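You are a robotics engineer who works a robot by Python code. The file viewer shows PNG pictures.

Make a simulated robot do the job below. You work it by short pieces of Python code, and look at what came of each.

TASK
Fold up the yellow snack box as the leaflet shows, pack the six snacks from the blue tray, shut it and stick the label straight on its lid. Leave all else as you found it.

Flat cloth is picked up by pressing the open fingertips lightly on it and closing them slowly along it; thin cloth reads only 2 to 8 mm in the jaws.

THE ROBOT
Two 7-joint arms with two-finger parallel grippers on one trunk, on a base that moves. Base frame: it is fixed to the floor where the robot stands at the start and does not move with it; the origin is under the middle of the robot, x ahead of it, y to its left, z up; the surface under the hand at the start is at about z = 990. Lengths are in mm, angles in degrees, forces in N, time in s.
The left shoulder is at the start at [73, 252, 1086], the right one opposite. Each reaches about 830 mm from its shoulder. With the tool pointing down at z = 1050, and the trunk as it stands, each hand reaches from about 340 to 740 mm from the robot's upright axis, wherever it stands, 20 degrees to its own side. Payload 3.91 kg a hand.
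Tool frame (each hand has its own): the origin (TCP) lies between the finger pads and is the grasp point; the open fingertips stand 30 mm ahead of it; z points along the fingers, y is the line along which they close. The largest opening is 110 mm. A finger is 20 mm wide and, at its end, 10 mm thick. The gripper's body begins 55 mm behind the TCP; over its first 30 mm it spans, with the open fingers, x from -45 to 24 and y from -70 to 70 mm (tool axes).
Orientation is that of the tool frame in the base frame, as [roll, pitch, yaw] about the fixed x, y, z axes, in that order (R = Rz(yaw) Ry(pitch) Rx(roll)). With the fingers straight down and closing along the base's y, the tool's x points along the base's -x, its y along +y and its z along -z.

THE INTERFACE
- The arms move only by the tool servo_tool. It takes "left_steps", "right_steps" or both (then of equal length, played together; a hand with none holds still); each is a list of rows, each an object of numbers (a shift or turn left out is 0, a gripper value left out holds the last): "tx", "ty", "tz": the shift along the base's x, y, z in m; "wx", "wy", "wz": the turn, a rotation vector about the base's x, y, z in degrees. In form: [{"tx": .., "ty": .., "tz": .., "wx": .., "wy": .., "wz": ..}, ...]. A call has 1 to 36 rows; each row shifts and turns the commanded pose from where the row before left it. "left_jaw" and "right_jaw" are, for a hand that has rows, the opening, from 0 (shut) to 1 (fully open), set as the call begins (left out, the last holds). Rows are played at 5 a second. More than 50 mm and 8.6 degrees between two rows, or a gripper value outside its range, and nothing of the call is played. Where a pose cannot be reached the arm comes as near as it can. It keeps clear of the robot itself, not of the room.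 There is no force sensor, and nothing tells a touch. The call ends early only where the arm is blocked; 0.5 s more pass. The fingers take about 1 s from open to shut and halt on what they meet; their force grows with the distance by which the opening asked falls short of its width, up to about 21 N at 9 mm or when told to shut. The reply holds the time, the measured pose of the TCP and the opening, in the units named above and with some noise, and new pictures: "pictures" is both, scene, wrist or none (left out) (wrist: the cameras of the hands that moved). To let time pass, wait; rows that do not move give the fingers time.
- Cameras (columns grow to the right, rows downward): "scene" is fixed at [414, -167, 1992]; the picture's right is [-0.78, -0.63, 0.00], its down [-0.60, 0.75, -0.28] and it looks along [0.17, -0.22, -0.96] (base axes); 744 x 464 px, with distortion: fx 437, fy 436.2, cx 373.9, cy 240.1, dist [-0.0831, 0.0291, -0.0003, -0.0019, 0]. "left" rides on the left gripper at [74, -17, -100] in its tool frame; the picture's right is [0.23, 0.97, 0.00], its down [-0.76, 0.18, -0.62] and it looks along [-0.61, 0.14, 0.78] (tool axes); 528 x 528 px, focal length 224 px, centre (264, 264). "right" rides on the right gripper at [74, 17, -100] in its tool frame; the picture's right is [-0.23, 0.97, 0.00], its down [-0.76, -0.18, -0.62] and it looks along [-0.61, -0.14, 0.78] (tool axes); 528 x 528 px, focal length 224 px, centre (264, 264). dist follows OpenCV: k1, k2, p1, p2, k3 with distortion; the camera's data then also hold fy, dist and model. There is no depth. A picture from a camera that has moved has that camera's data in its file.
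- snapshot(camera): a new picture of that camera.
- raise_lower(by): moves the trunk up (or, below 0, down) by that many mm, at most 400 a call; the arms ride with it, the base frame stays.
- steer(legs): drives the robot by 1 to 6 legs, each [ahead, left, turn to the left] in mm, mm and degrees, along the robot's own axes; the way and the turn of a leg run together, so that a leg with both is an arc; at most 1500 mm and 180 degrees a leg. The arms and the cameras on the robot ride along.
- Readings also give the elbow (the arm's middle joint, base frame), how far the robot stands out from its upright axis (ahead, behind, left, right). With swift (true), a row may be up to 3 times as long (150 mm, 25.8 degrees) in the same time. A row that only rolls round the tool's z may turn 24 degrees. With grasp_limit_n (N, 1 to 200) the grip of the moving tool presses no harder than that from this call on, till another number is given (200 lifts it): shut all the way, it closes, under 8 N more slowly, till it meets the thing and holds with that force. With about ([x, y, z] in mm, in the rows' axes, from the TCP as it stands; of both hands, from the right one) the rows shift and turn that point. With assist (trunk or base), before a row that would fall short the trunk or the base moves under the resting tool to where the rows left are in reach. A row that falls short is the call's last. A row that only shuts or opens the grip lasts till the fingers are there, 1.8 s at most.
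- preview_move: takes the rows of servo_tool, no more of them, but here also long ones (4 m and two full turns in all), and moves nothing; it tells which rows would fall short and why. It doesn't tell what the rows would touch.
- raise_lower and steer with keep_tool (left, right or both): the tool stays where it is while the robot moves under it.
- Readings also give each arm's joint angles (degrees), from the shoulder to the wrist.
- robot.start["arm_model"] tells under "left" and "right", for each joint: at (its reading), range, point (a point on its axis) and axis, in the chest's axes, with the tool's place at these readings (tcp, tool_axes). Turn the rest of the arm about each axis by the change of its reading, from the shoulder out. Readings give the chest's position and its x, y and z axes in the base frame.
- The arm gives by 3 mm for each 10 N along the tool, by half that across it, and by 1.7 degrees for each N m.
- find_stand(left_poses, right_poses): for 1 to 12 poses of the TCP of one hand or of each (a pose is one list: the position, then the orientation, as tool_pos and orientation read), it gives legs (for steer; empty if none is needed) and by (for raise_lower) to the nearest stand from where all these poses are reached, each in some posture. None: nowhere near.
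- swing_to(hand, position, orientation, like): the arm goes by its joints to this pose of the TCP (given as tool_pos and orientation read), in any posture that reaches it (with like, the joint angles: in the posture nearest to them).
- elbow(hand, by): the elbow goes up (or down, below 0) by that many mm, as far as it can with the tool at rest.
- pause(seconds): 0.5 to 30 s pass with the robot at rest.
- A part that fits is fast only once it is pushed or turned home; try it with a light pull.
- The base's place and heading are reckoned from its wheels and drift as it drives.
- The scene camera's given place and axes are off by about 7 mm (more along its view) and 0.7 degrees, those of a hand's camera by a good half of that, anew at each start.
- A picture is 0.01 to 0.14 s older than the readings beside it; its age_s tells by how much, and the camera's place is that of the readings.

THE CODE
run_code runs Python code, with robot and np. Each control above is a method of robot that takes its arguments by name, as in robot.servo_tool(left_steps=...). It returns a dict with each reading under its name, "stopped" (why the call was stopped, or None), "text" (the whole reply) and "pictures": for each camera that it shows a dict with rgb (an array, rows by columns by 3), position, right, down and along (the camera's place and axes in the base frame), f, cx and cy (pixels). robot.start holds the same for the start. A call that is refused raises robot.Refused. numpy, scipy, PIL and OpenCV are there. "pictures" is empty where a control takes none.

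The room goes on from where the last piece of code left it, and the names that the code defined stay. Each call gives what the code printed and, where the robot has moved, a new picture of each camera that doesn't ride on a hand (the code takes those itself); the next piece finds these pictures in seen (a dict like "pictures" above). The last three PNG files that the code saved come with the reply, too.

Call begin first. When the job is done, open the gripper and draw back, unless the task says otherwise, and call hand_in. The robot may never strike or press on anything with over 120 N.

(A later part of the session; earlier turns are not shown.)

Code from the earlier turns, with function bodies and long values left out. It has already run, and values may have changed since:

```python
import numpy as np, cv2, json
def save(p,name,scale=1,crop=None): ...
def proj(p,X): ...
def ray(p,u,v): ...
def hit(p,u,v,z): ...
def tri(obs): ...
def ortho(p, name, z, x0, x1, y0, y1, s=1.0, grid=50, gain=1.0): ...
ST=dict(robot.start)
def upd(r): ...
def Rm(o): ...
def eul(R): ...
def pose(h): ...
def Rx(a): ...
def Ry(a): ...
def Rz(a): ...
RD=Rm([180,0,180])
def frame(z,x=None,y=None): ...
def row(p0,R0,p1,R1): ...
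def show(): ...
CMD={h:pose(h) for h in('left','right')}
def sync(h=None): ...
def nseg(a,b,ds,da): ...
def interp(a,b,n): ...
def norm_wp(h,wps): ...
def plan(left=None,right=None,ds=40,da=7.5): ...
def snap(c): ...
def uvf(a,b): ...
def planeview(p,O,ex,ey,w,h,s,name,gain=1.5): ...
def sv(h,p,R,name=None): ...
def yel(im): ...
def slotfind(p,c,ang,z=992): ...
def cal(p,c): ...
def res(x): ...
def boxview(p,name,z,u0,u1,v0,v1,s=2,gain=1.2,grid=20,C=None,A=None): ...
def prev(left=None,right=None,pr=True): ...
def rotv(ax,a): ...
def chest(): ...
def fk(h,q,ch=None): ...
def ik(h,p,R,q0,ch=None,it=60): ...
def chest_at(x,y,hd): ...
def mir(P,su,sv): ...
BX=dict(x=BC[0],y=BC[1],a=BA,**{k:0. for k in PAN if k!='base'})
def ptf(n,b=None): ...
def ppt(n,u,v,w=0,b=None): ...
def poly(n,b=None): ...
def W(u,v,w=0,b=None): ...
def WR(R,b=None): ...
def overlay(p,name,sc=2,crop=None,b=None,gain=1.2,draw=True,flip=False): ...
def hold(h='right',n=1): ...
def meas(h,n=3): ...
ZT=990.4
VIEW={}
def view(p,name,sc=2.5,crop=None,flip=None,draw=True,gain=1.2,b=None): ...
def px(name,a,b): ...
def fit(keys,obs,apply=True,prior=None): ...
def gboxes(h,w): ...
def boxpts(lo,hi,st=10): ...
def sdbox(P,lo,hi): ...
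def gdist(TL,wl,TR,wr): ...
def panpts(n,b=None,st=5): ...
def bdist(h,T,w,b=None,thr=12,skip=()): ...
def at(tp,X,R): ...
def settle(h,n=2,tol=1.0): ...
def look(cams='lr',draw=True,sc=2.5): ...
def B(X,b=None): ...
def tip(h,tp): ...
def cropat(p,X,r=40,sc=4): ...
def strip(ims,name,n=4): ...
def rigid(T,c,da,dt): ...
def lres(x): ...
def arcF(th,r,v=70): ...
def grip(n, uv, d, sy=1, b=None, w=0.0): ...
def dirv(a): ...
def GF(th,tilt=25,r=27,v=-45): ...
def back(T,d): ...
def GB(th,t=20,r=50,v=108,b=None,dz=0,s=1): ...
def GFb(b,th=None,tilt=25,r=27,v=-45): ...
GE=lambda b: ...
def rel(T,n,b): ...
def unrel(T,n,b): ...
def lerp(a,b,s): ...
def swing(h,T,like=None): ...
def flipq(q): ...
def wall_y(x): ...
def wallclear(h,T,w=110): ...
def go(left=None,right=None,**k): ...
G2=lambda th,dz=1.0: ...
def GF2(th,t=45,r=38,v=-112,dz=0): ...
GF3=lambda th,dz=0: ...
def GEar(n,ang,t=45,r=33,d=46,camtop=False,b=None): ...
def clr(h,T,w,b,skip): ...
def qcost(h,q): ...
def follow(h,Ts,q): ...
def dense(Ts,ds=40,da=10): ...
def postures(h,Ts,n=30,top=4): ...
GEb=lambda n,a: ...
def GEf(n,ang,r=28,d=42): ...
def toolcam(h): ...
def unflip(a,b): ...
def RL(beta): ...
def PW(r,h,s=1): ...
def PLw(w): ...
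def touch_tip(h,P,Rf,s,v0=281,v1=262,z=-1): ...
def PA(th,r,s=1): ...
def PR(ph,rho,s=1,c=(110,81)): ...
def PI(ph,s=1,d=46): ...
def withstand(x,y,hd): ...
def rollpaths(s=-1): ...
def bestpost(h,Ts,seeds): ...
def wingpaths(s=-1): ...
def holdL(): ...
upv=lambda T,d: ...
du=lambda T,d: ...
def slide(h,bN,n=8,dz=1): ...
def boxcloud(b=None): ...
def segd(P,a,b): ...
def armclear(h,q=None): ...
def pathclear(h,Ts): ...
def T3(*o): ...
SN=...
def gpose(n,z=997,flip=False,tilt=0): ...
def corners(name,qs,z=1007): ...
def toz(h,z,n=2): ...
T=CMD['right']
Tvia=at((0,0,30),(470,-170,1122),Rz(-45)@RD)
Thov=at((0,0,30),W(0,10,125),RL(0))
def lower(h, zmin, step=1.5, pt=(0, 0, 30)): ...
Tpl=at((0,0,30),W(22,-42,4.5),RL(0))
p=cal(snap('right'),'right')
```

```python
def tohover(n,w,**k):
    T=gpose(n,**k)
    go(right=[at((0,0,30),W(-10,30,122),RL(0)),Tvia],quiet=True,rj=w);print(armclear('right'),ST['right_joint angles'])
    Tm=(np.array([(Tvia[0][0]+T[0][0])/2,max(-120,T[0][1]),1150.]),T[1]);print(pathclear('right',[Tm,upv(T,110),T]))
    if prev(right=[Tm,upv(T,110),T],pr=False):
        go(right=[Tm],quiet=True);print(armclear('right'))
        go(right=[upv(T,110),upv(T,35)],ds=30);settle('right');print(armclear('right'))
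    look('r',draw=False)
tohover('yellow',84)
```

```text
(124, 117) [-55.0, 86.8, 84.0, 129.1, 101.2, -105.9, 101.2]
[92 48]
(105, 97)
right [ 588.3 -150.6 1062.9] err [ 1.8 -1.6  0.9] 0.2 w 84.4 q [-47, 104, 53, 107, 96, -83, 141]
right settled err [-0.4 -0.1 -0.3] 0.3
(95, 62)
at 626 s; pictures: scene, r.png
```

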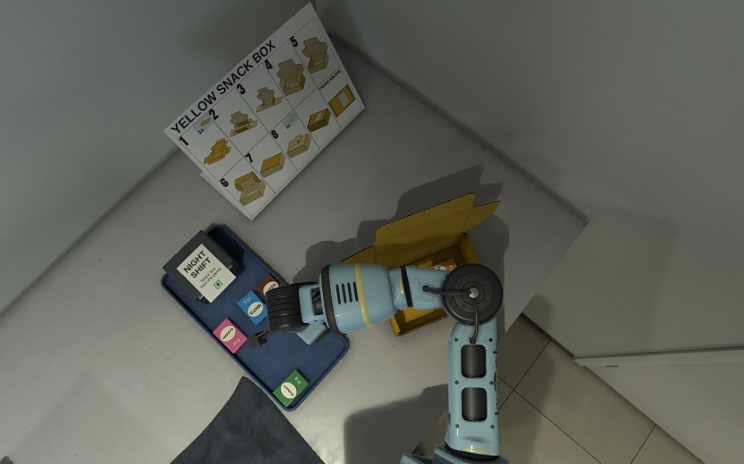

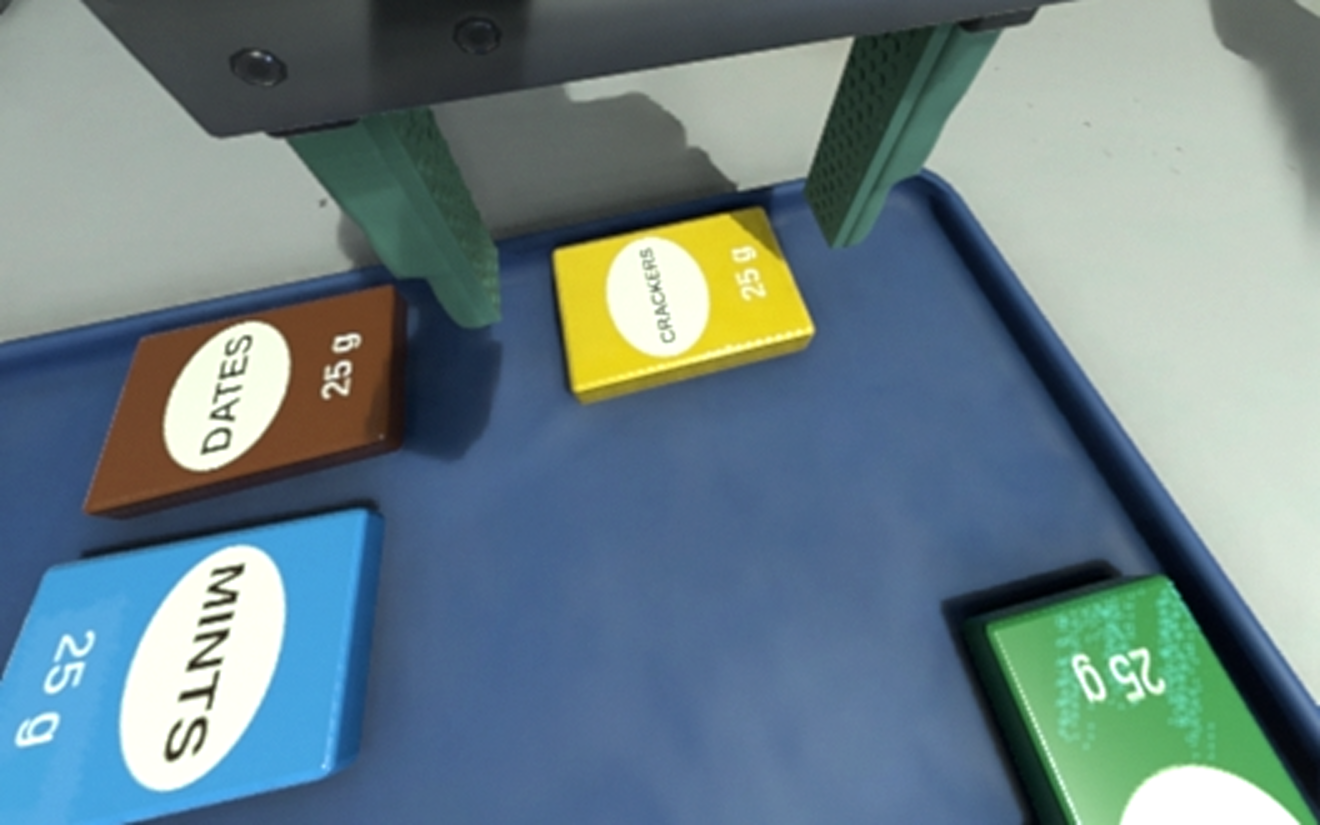

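```python
def upsn(n,qs,name='r'):
    c_,P=corners(name,qs);e=[P[1]-P[0],P[2]-P[1],P[3]-P[2],P[0]-P[3]]
    angs=[(np.degrees(np.arctan2(x[1],x[0]))-SN[n][1]+45)%90-45 for x in e]
    print(n,c_-SN[n][0],np.round(angs,1),[round(np.linalg.norm(x),1) for x in e]);SN[n]=(tuple(c_),SN[n][1]+np.mean(angs),SN[n][2])
def take(n,z=997.2,**k):
    go(right=[gpose(n,1014,**k)],ds=15,quiet=True);settle('right',1)
    go(right=[gpose(n,z+1,**k)],ds=10,quiet=True);print('z',toz('right',z),'err',pose('right')[0]-CMD['right'][0])
    go(rj=0,grasp_limit_n=10,quiet=True);hold('right',2);w=ST['right_width'];print('width',w)
    sync('right');T=CMD['right']
    if w<38: raise RuntimeError('no grip')
    go(right=[upv(T,25)],ds=12,quiet=True);return T
def carry(T):
    Tm=(np.array([(Tvia[0][0]+T[0][0])/2,max(-120,T[0][1]),1150.]),T[1])
    path=[upv(T,110),Tm,Tvia,at((0,0,30),W(-10,30,122),RL(0))]
    if not prev(right=path,pr=False): raise RuntimeError('reach')
    go(right=path,quiet=True);print('carried',ST['right_width'],armclear('right'))
def put(u,v,z,w,Rp=None):
    Tpl=at((0,0,30),W(u,v,z-ZT),RL(0) if Rp is None else Rp)
    go(right=[at((0,0,30),W(u-4,v,115),Tpl[1]),upv(Tpl,45)],ds=25,quiet=True);settle('right',1);go(right=[upv(Tpl,1)],ds=12,quiet=True)
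    print('z',toz('right',z),'err',pose('right')[0]-CMD['right'][0])
    go(rj=w,quiet=True);hold('right',2)
    go(right=[upv(CMD['right'],25),at((0,0,30),W(u-8,v,115),Tpl[1])],ds=25,quiet=True)
    p=cal(snap('right'),'right');view(p,'r1',draw=False)
upsn('yellow',[(552,250),(763,207),(815,330),(572,393)])
c_,P=corners('r',[(139,339),(394,285),(389,437),(84,510)]);print('brown',c_)
T=take('yellow');carry(T);put(22,42,995.8,78)
tohover('brown',84)
```

```text
yellow [-4.6  -3.02] [ 0.2 -0.1  1.1  0.3] [np.float64(69.7), np.float64(43.2), np.float64(69.4), np.float64(44.3)]
brown [ 697.57 -158.87]
right settled err [ 0.6  -0.38 -1.2 ] 0.39
z 997.0 err [ 0.4  -0.58  0.5 ]
width 69.6
carried 69.6 (133, 47)
right settled err [-0.15  0.19  0.1 ] 0.66
z 997.1 err [-0.65  0.09  0.2 ]
(125, 120) [-49.6, 86.7, 76.7, 129.2, 100.2, -105.5, 101.0]
[75 44]
(100, 84)
right [ 703.7 -158.7 1061.9] err [-0.3 -2.2 -0.1] 0.4 w 84.5 q [-56, 124, 46, 74, 110, -74, 122]
right settled err [-0.1 -0.8  1. ] 0.14
(83, 61)
at 649 s; pictures: scene, r1.png, r.png
```

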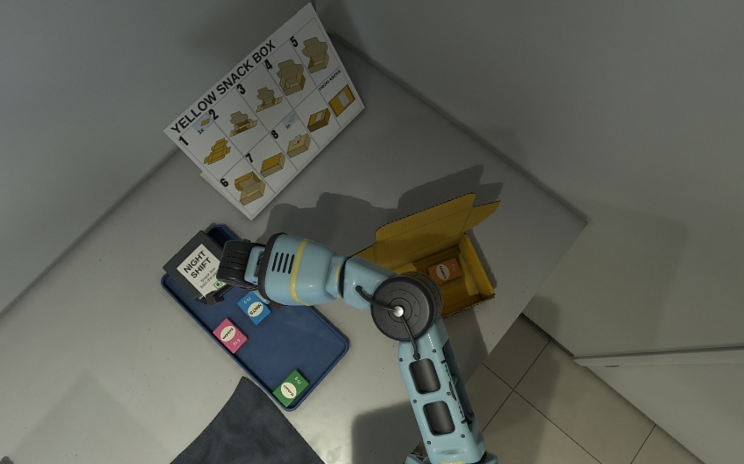

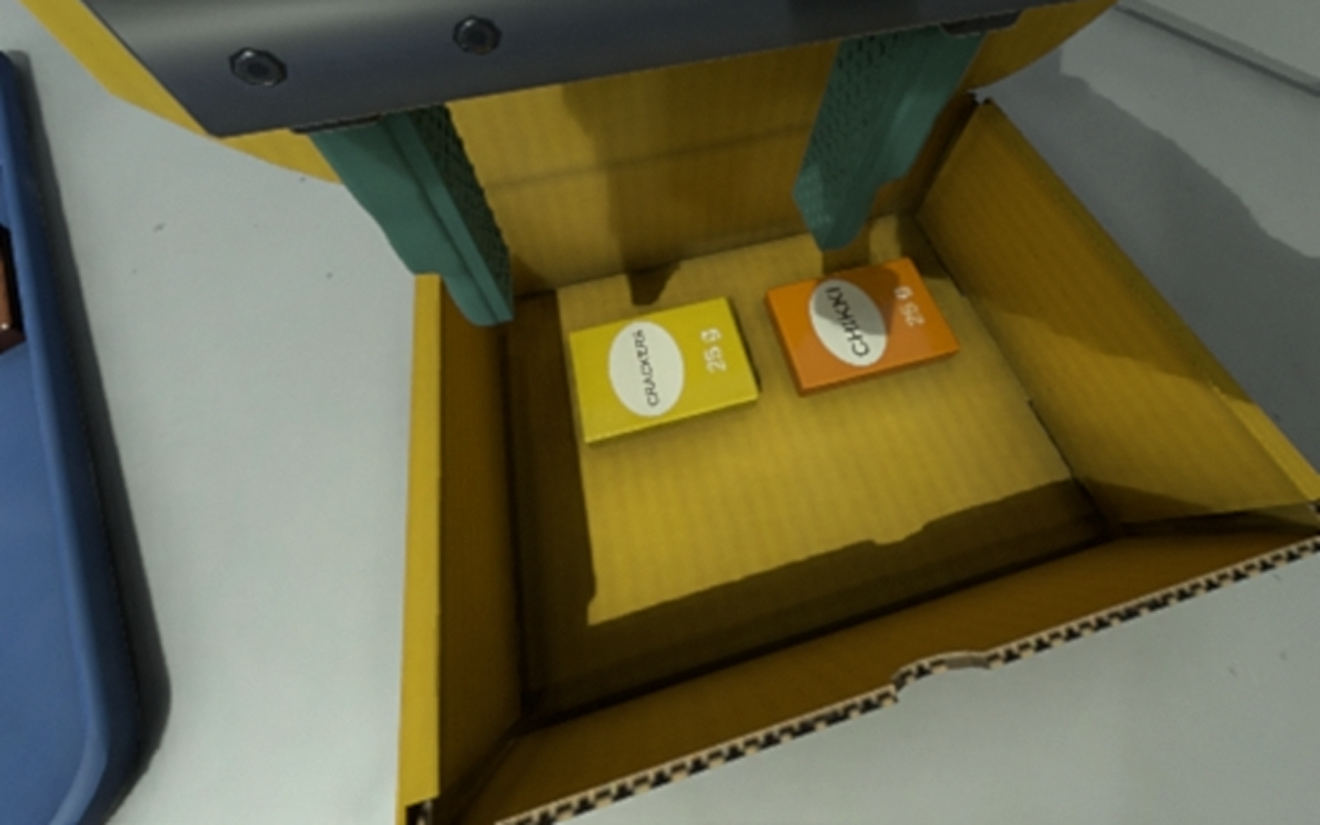

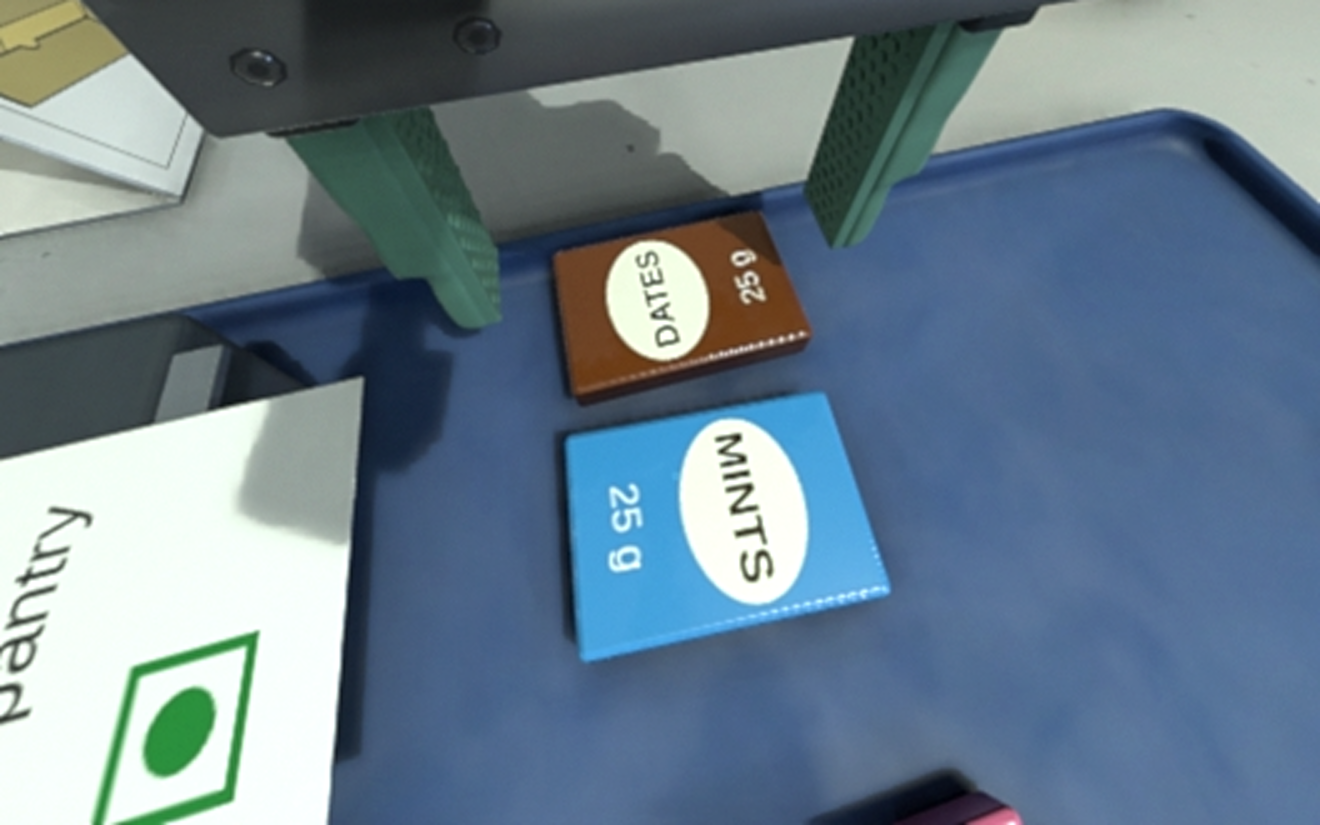

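```python
LV=[VIEW['r']]
upsn('brown',[(553,253),(760,211),(812,337),(573,396)])
T=take('brown');carry(T);put(-25,-42,995.8,78)
SN['pink']=((707,-22),-3.3,'L')
tohover('pink',82)
```

```text
brown [-3.47 -2.26] [ 0.2 -0.2  0.5  0.4] [np.float64(68.6), np.float64(44.1), np.float64(68.2), np.float64(44.4)]
right settled err [-0.13 -0.64  0.  ] 0.4
z 997.3 err [-1.03  0.66 -0.9 ]
width 69.6
carried 69.6 (132, 46)
right settled err [ 0.73 -1.27 -0.6 ] 0.36
z 995.8 err [ 0.73 -0.87 -1.  ]
(129, 117) [-52.9, 87.3, 78.8, 128.3, 100.1, -104.7, 100.7]
[88 92]
(106, 111)
right [ 708.   -22.  1060.3] err [ 1.   0.  -1.7] 0.1 w 82.2 q [-64, 138, 57, 72, 109, -75, 135]
right settled err [ 0.4 -2.8  0.5] 0.41
(108, 113)
at 671 s; pictures: scene, r1.png, r.png
```

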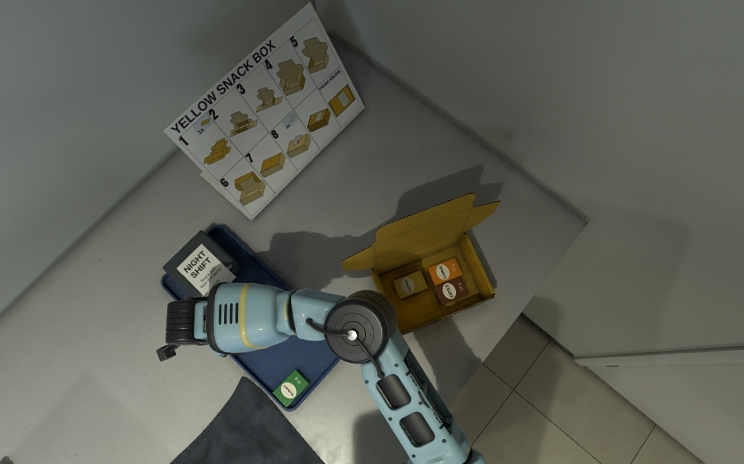

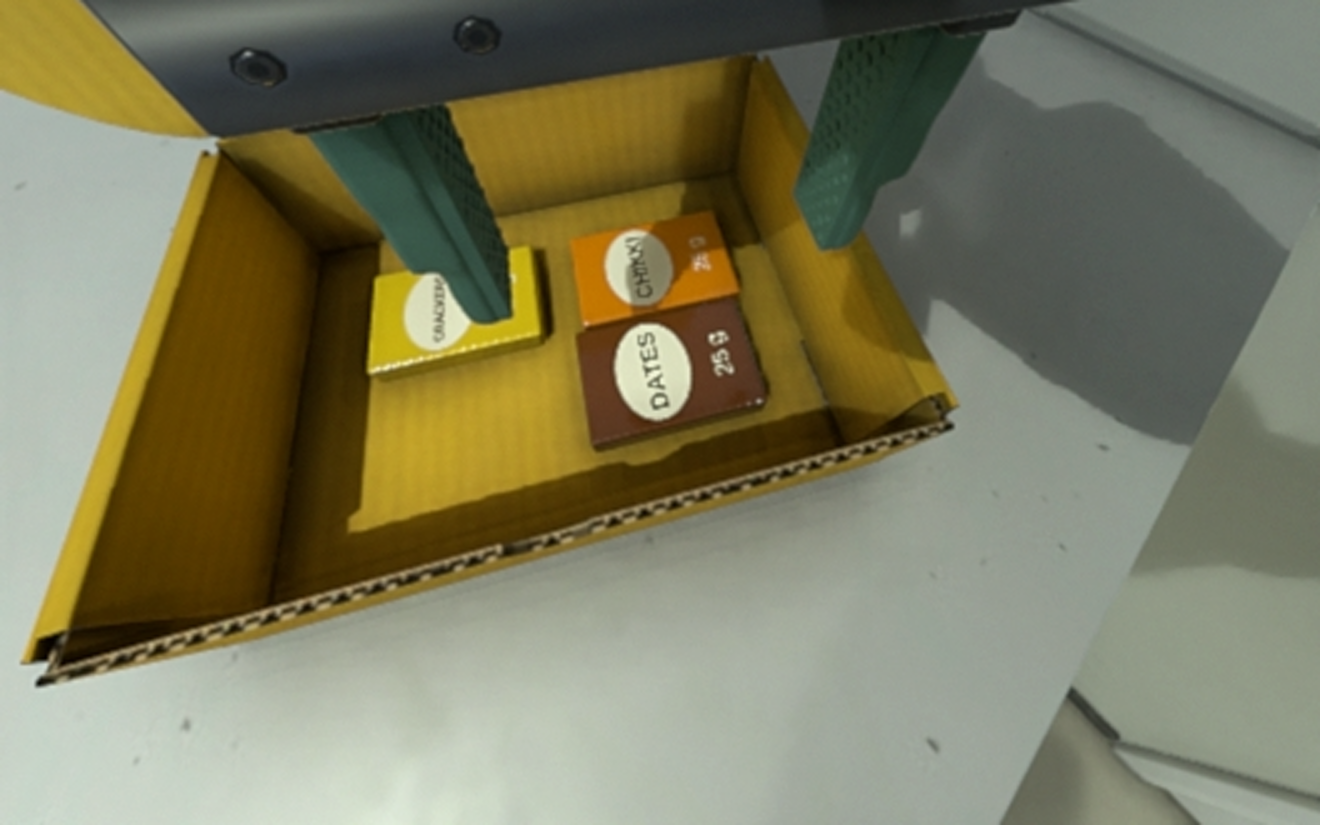

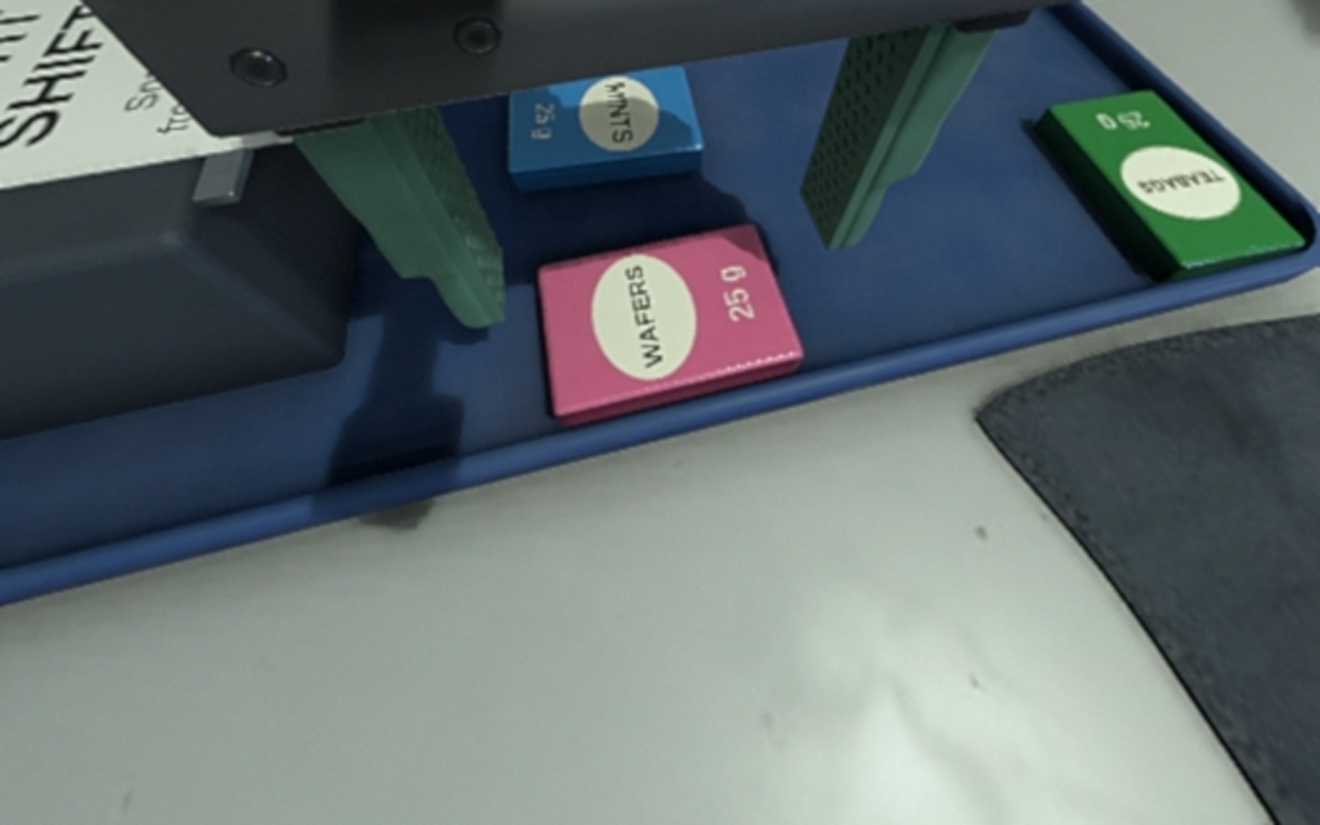

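```python
LV.append(VIEW['r'])
upsn('pink',[(537,267),(755,224),(803,358),(554,416)])
T=take('pink');carry(T);put(-26,42,995.8,78)
SN['blue']=((708.5,-103),-7,'W')
tohover('blue',60,tilt=10)
```

```text
pink [ 0.92 -0.85] [-0.5 -2.1 -0.6  0.1] [np.float64(70.3), np.float64(44.4), np.float64(68.6), np.float64(44.3)]
right settled err [1.38 0.15 0.5 ] 0.55
z 995.0 err [ 2.38 -0.55 -1.8 ]
width 69.1
carried 69.1 (137, 51)
right settled err [-1.31  2.09 -0.2 ] 0.29
z 995.1 err [-0.71 -0.01 -1.7 ]
(127, 118) [-52.9, 86.9, 79.4, 128.9, 100.6, -104.9, 100.5]
[76 68]
(99, 94)
right [ 702.5 -103.3 1061.1] err [-0.8 -0.9 -0.4] 0.3 w 60.1 q [-53, 126, 45, 86, 101, -64, 50]
right settled err [-0.73 -0.23 -0.14] 0.55
(90, 83)
at 694 s; pictures: scene, r1.png, r.png
```

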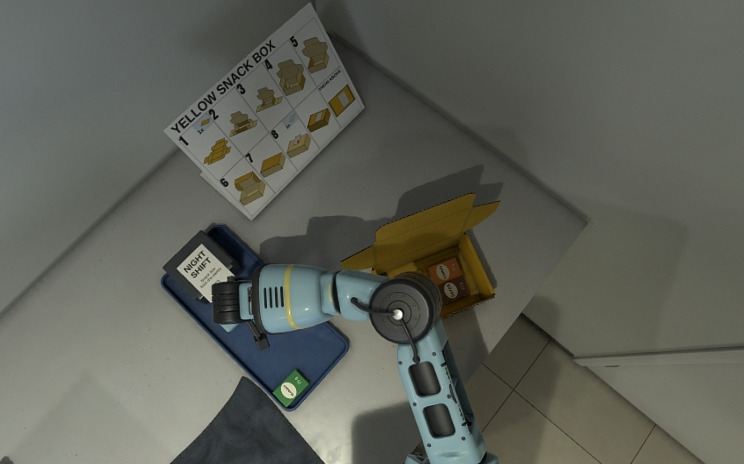

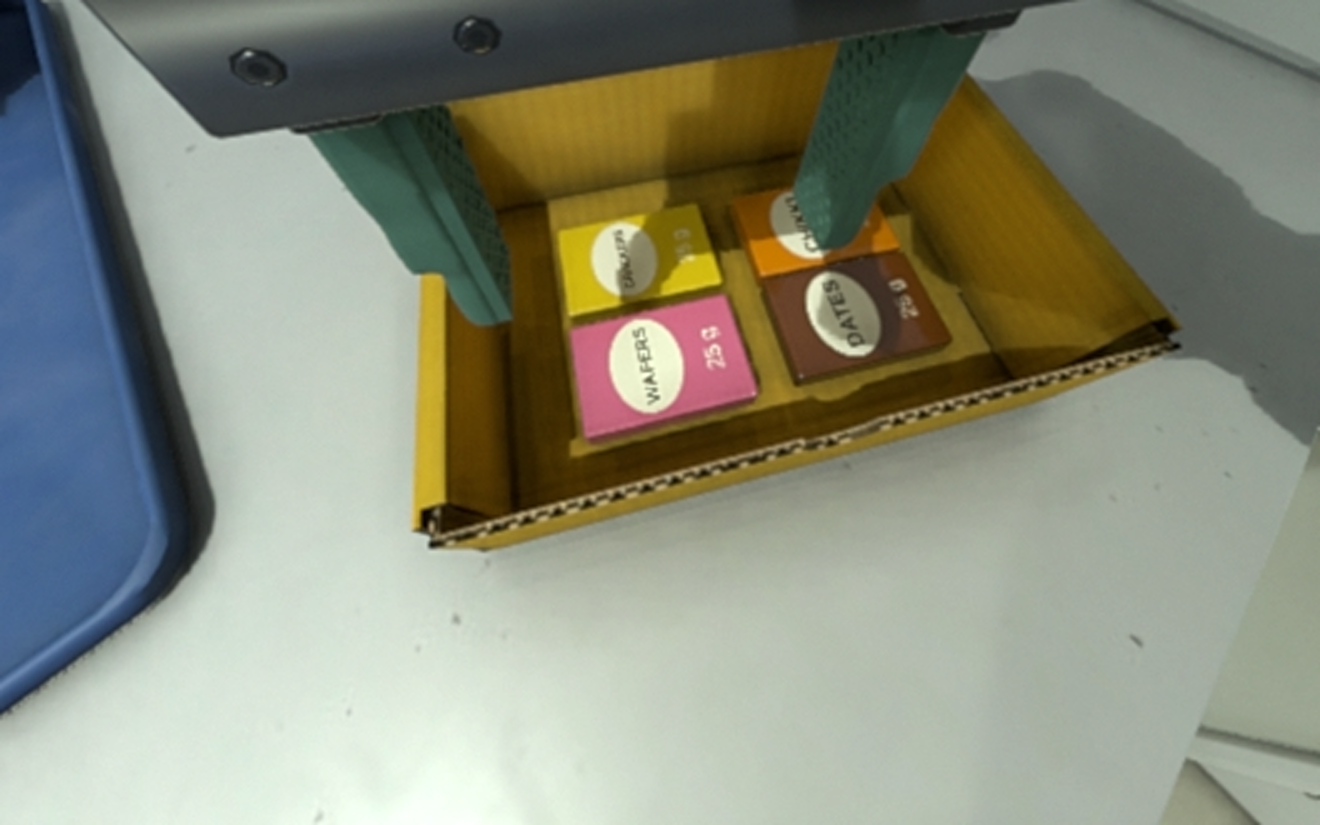

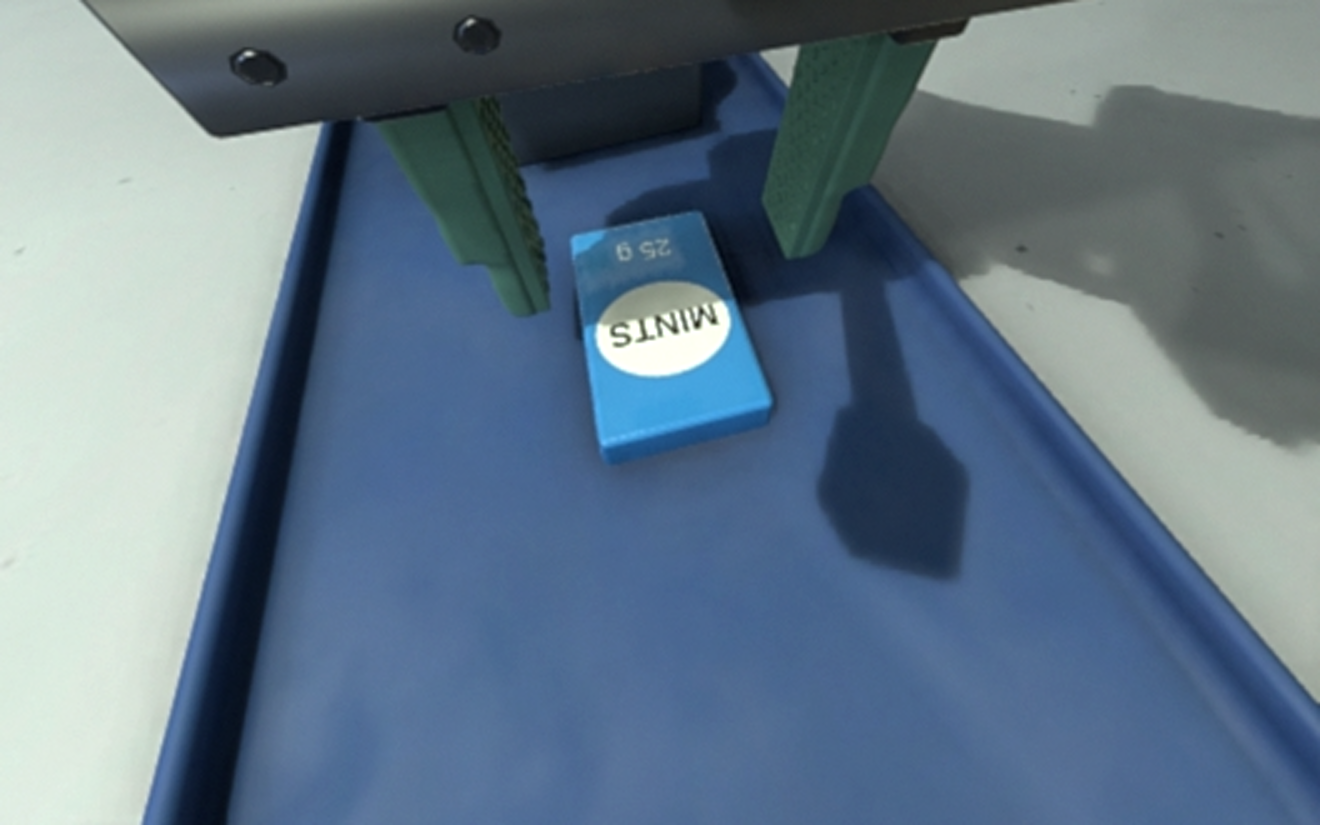

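```python
upsn('blue',[(570,237),(700,211),(773,404),(601,445)])
T=take('blue',z=998.8,tilt=10);carry(T);put(0,-42,1009.8,56,WR(Ry(-10)@RD))
SN['green']=((527,-21.5),-5.4,'W')
def gpose(n,z=997,flip=False,tilt=0):
    c,a_,m=SN[n];psi=a_+((90 if flip else -90) if (m=='L' or n=='green') else 0)
    return at((0,0,30),(c[0],c[1],z),Rz(psi)@Ry(-tilt)@RD)
tohover('green',54)
```

```text
blue [1.83 2.93] [-0.5 -1.3 -1.3 -0.3] [np.float64(44.3), np.float64(68.5), np.float64(43.1), np.float64(67.9)]
right settled err [-1.07  0.16 -1.44] 0.33
z 999.3 err [0.23 0.26 0.03]
width 44.4
carried 44.4 (129, 46)
right settled err [-0.11  0.89  0.06] 0.36
z 1011.8 err [-1.11  2.09  5.32]
(128, 118) [-52.7, 87.4, 79.3, 128.8, 100.6, -105.1, 101.4]
[74 79]
(102, 107)
right [ 524.8  -18.8 1063.8] err [-2.2  2.7  1.8] 0.2 w 53.6 q [-49, 121, 50, 120, 99, -72, 168]
right settled err [ 0.6 -0.2 -0.7] 0.22
(94, 99)
at 717 s; pictures: scene, r1.png, r.png
```

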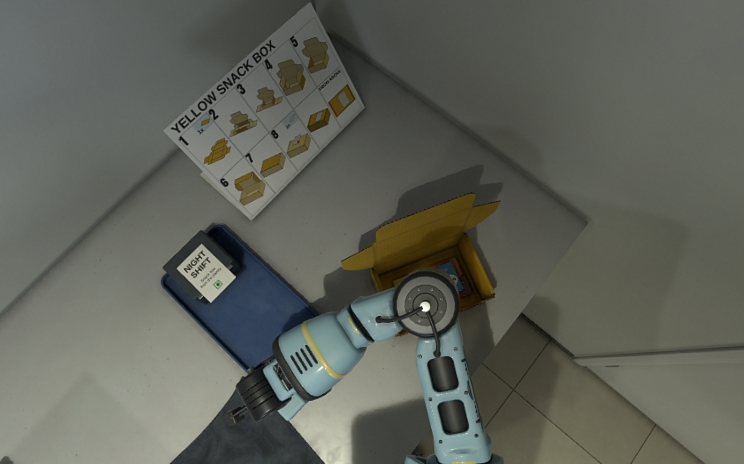

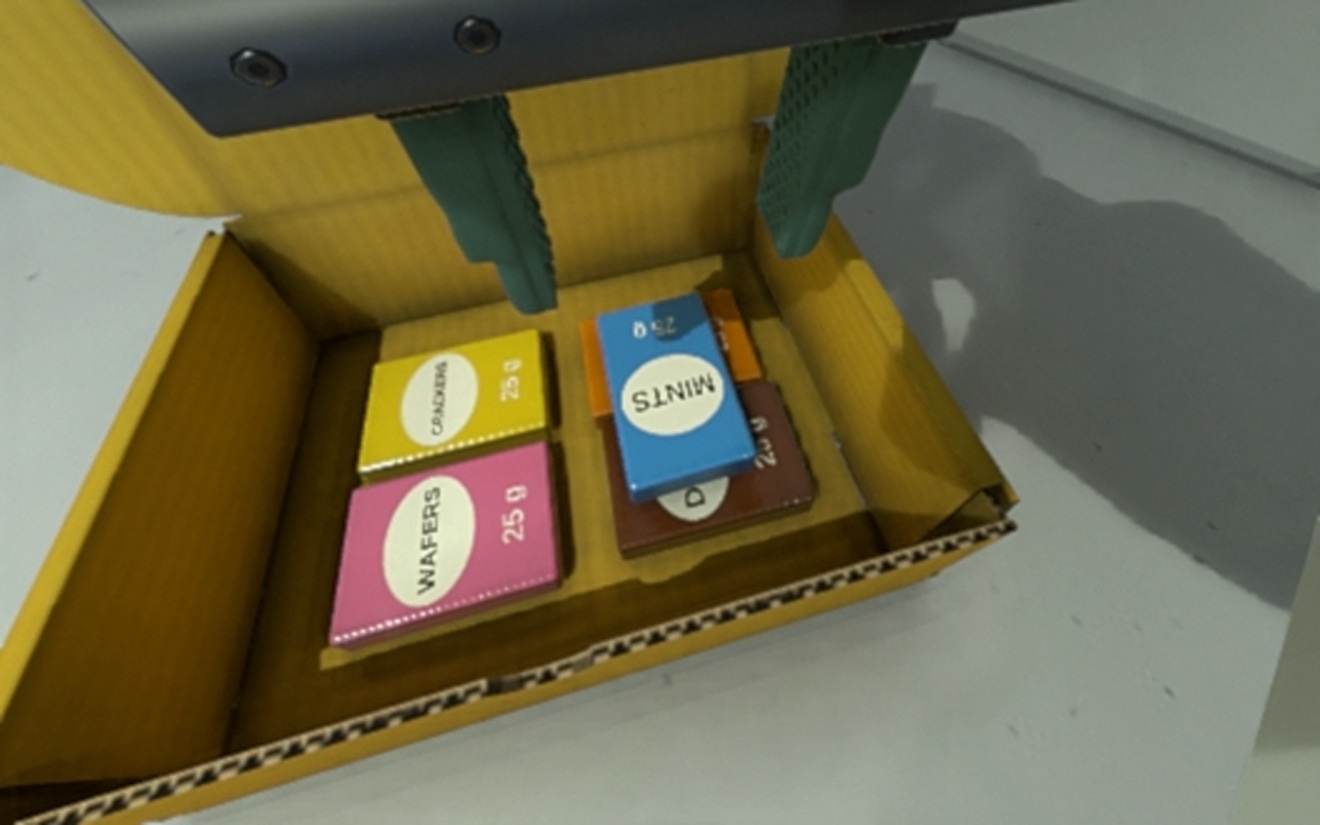

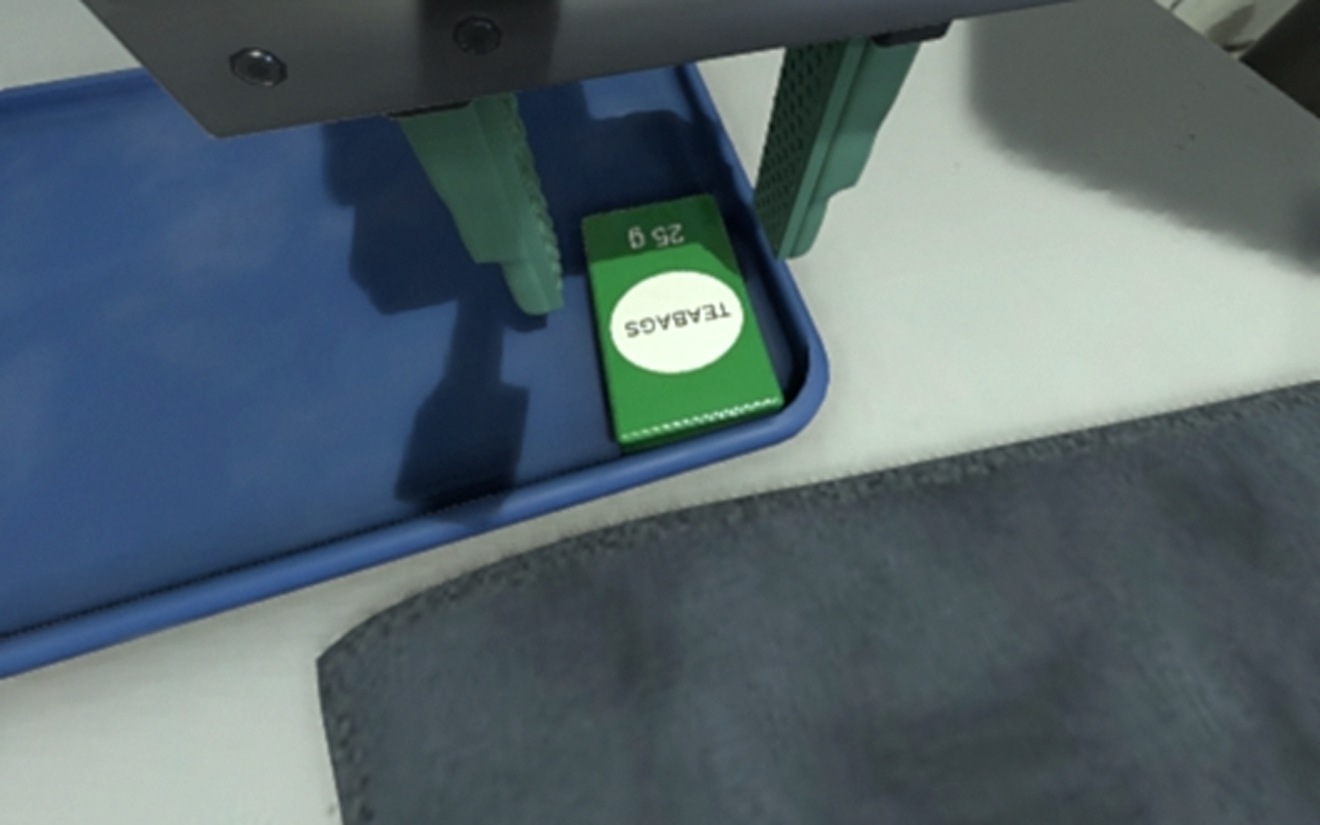

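```python
upsn('green',[(582,217),(713,194),(784,403),(619,441)])
T=gpose('green')
for z in(998,1003,1007):
    print(z,[np.round(T[1].T@(hit(*px('r',*q),z)-T[0]),1).tolist() for q in[(735,205),(765,275),(790,350),(745,205),(775,275),(805,345)]])
im=ortho(VIEW['r'][0],'o0.png',1005,470,580,-80,30,s=7,grid=10,gain=1.6)
```

```text
green [-0.63  0.43] [-1.1 -0.9 -1.  -0.4] [np.float64(43.9), np.float64(68.2), np.float64(43.4), np.float64(68.2)]
998 [[-33.9, -30.5, 29.0], [-6.0, -31.8, 29.0], [18.5, -31.0, 29.0], [-33.2, -33.9, 29.0], [-5.4, -34.9, 29.0], [18.0, -35.9, 29.0]]
1003 [[-30.7, -28.9, 24.0], [-3.7, -30.3, 24.0], [20.1, -29.5, 24.0], [-30.0, -32.2, 24.0], [-3.1, -33.3, 24.0], [19.6, -34.2, 24.0]]
1007 [[-28.2, -27.7, 20.0], [-1.9, -29.0, 20.0], [21.3, -28.3, 20.0], [-27.5, -30.9, 20.0], [-1.2, -32.0, 20.0], [20.9, -32.8, 20.0]]
at 717 s; pictures: o0.png
```

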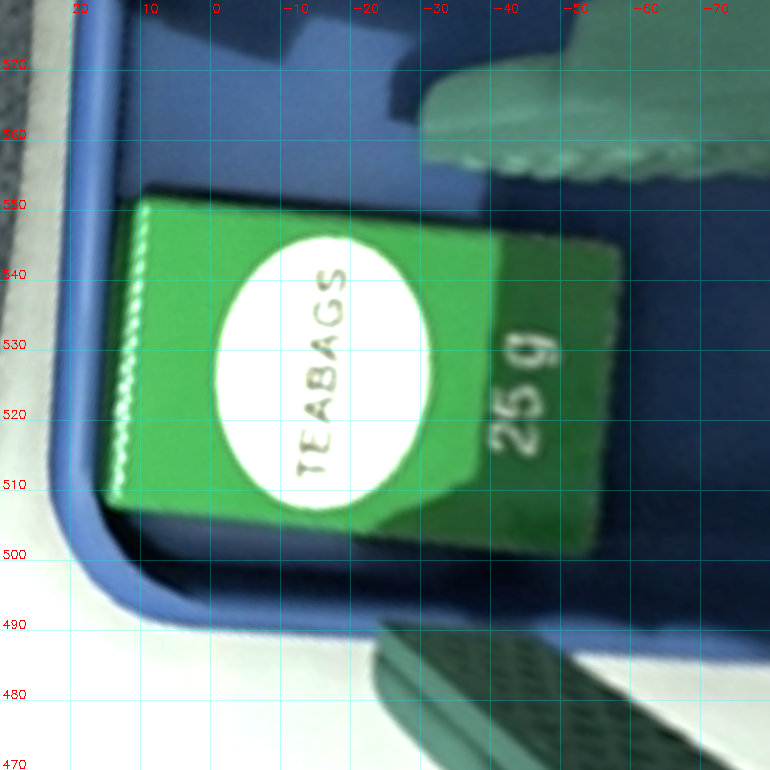

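```python
go(right=[gpose('green',1016)],rj=14,ds=12,quiet=True);settle('right',1)
go(right=[gpose('green',1009)],ds=6,quiet=True);print(tip('right',(0,0,30)))
go(right=[gpose('green',1005.5)],ds=3,quiet=True);print(tip('right',(0,0,30)))
T=CMD['right']
go(right=[(T[0]+[26,-30,0],T[1])],ds=6);print(tip('right',(0,0,30)))
sync('right');go(right=[upv(CMD['right'],28)],ds=12,quiet=True)
SN['green']=((SN['green'][0][0]+26,SN['green'][0][1]-30),SN['green'][1],'W')
go(right=[gpose('green',1032)],rj=60);settle('right')
look('r',draw=False)
```

```text
right settled err [-1.67  0.27  1.1 ] 0.17
[ 526.3  -21.5 1009.8]
[ 526.3  -21.5 1009.8]
right [ 549.7  -48.1 1039.2] err [-2.7  3.   3.7] 0.2 w 13.6 q [-48, 120, 43, 115, 98, -68, 161]
[ 549.66  -47.99 1009.2 ]
right [ 554.3  -53.7 1058.3] err [ 1.9 -2.6 -3.7] 0.1 w 60.5 q [-46, 119, 43, 115, 100, -70, 160]
right settled err [-0.37  2.07 -0.3 ] 0.28
at 725 s; pictures: scene, r.png
```

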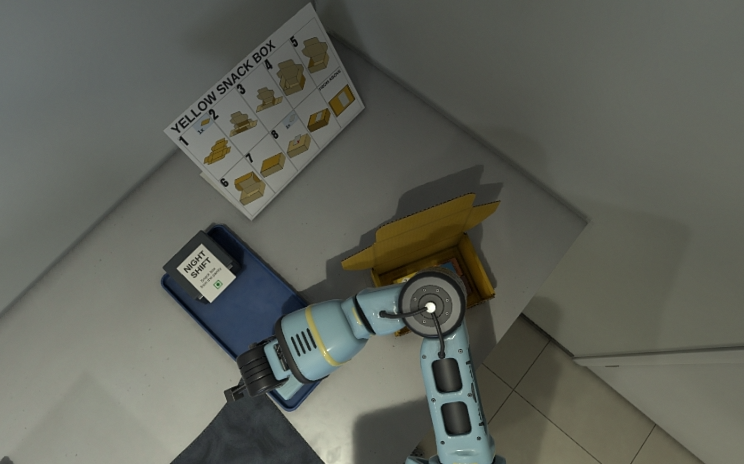

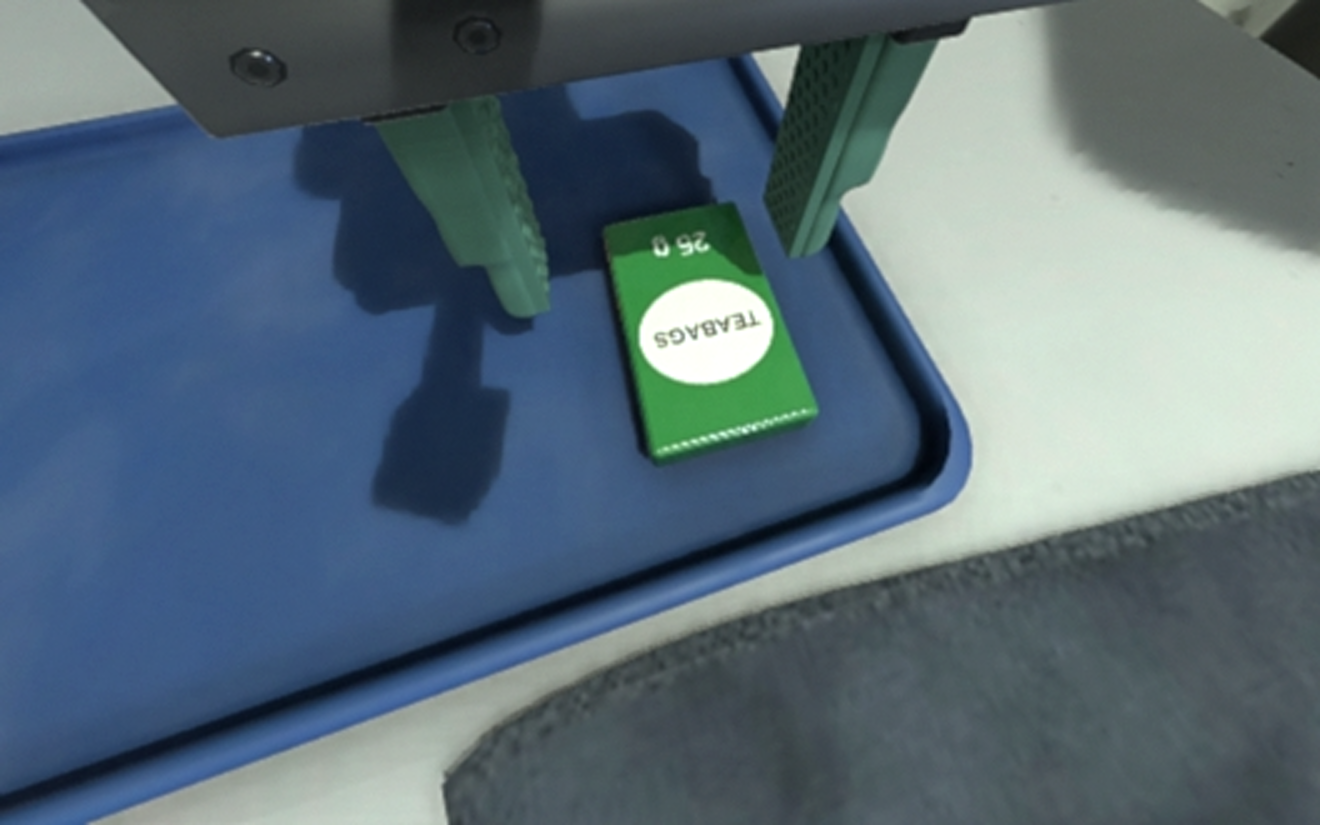

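```python
upsn('green',[(604,227),(733,202),(818,413),(654,455)])
p,u,v=px('r',970,440);print('tray corner now',hit(p,u,v,1003))
T=take('green',z=997.6);carry(T);put(0,42,1010.8,56)
look('s',draw=False)
```

```text
green [-6.94  9.73] [-0.1  0.5 -0.2  0.6] [np.float64(43.2), np.float64(68.1), np.float64(43.1), np.float64(68.0)]
tray corner now [ 492.57   13.   1003.  ]
right settled err [0.96 0.44 0.1 ] 0.44
z 997.1 err [-0.74  2.04  0.6 ]
width 44.5
carried 44.5 (130, 45)
right settled err [-0.2  -0.29  0.3 ] 0.34
z 1013.0 err [ 0.2  -1.49  1.4 ]
at 740 s; pictures: scene, r1.png, s.png
```

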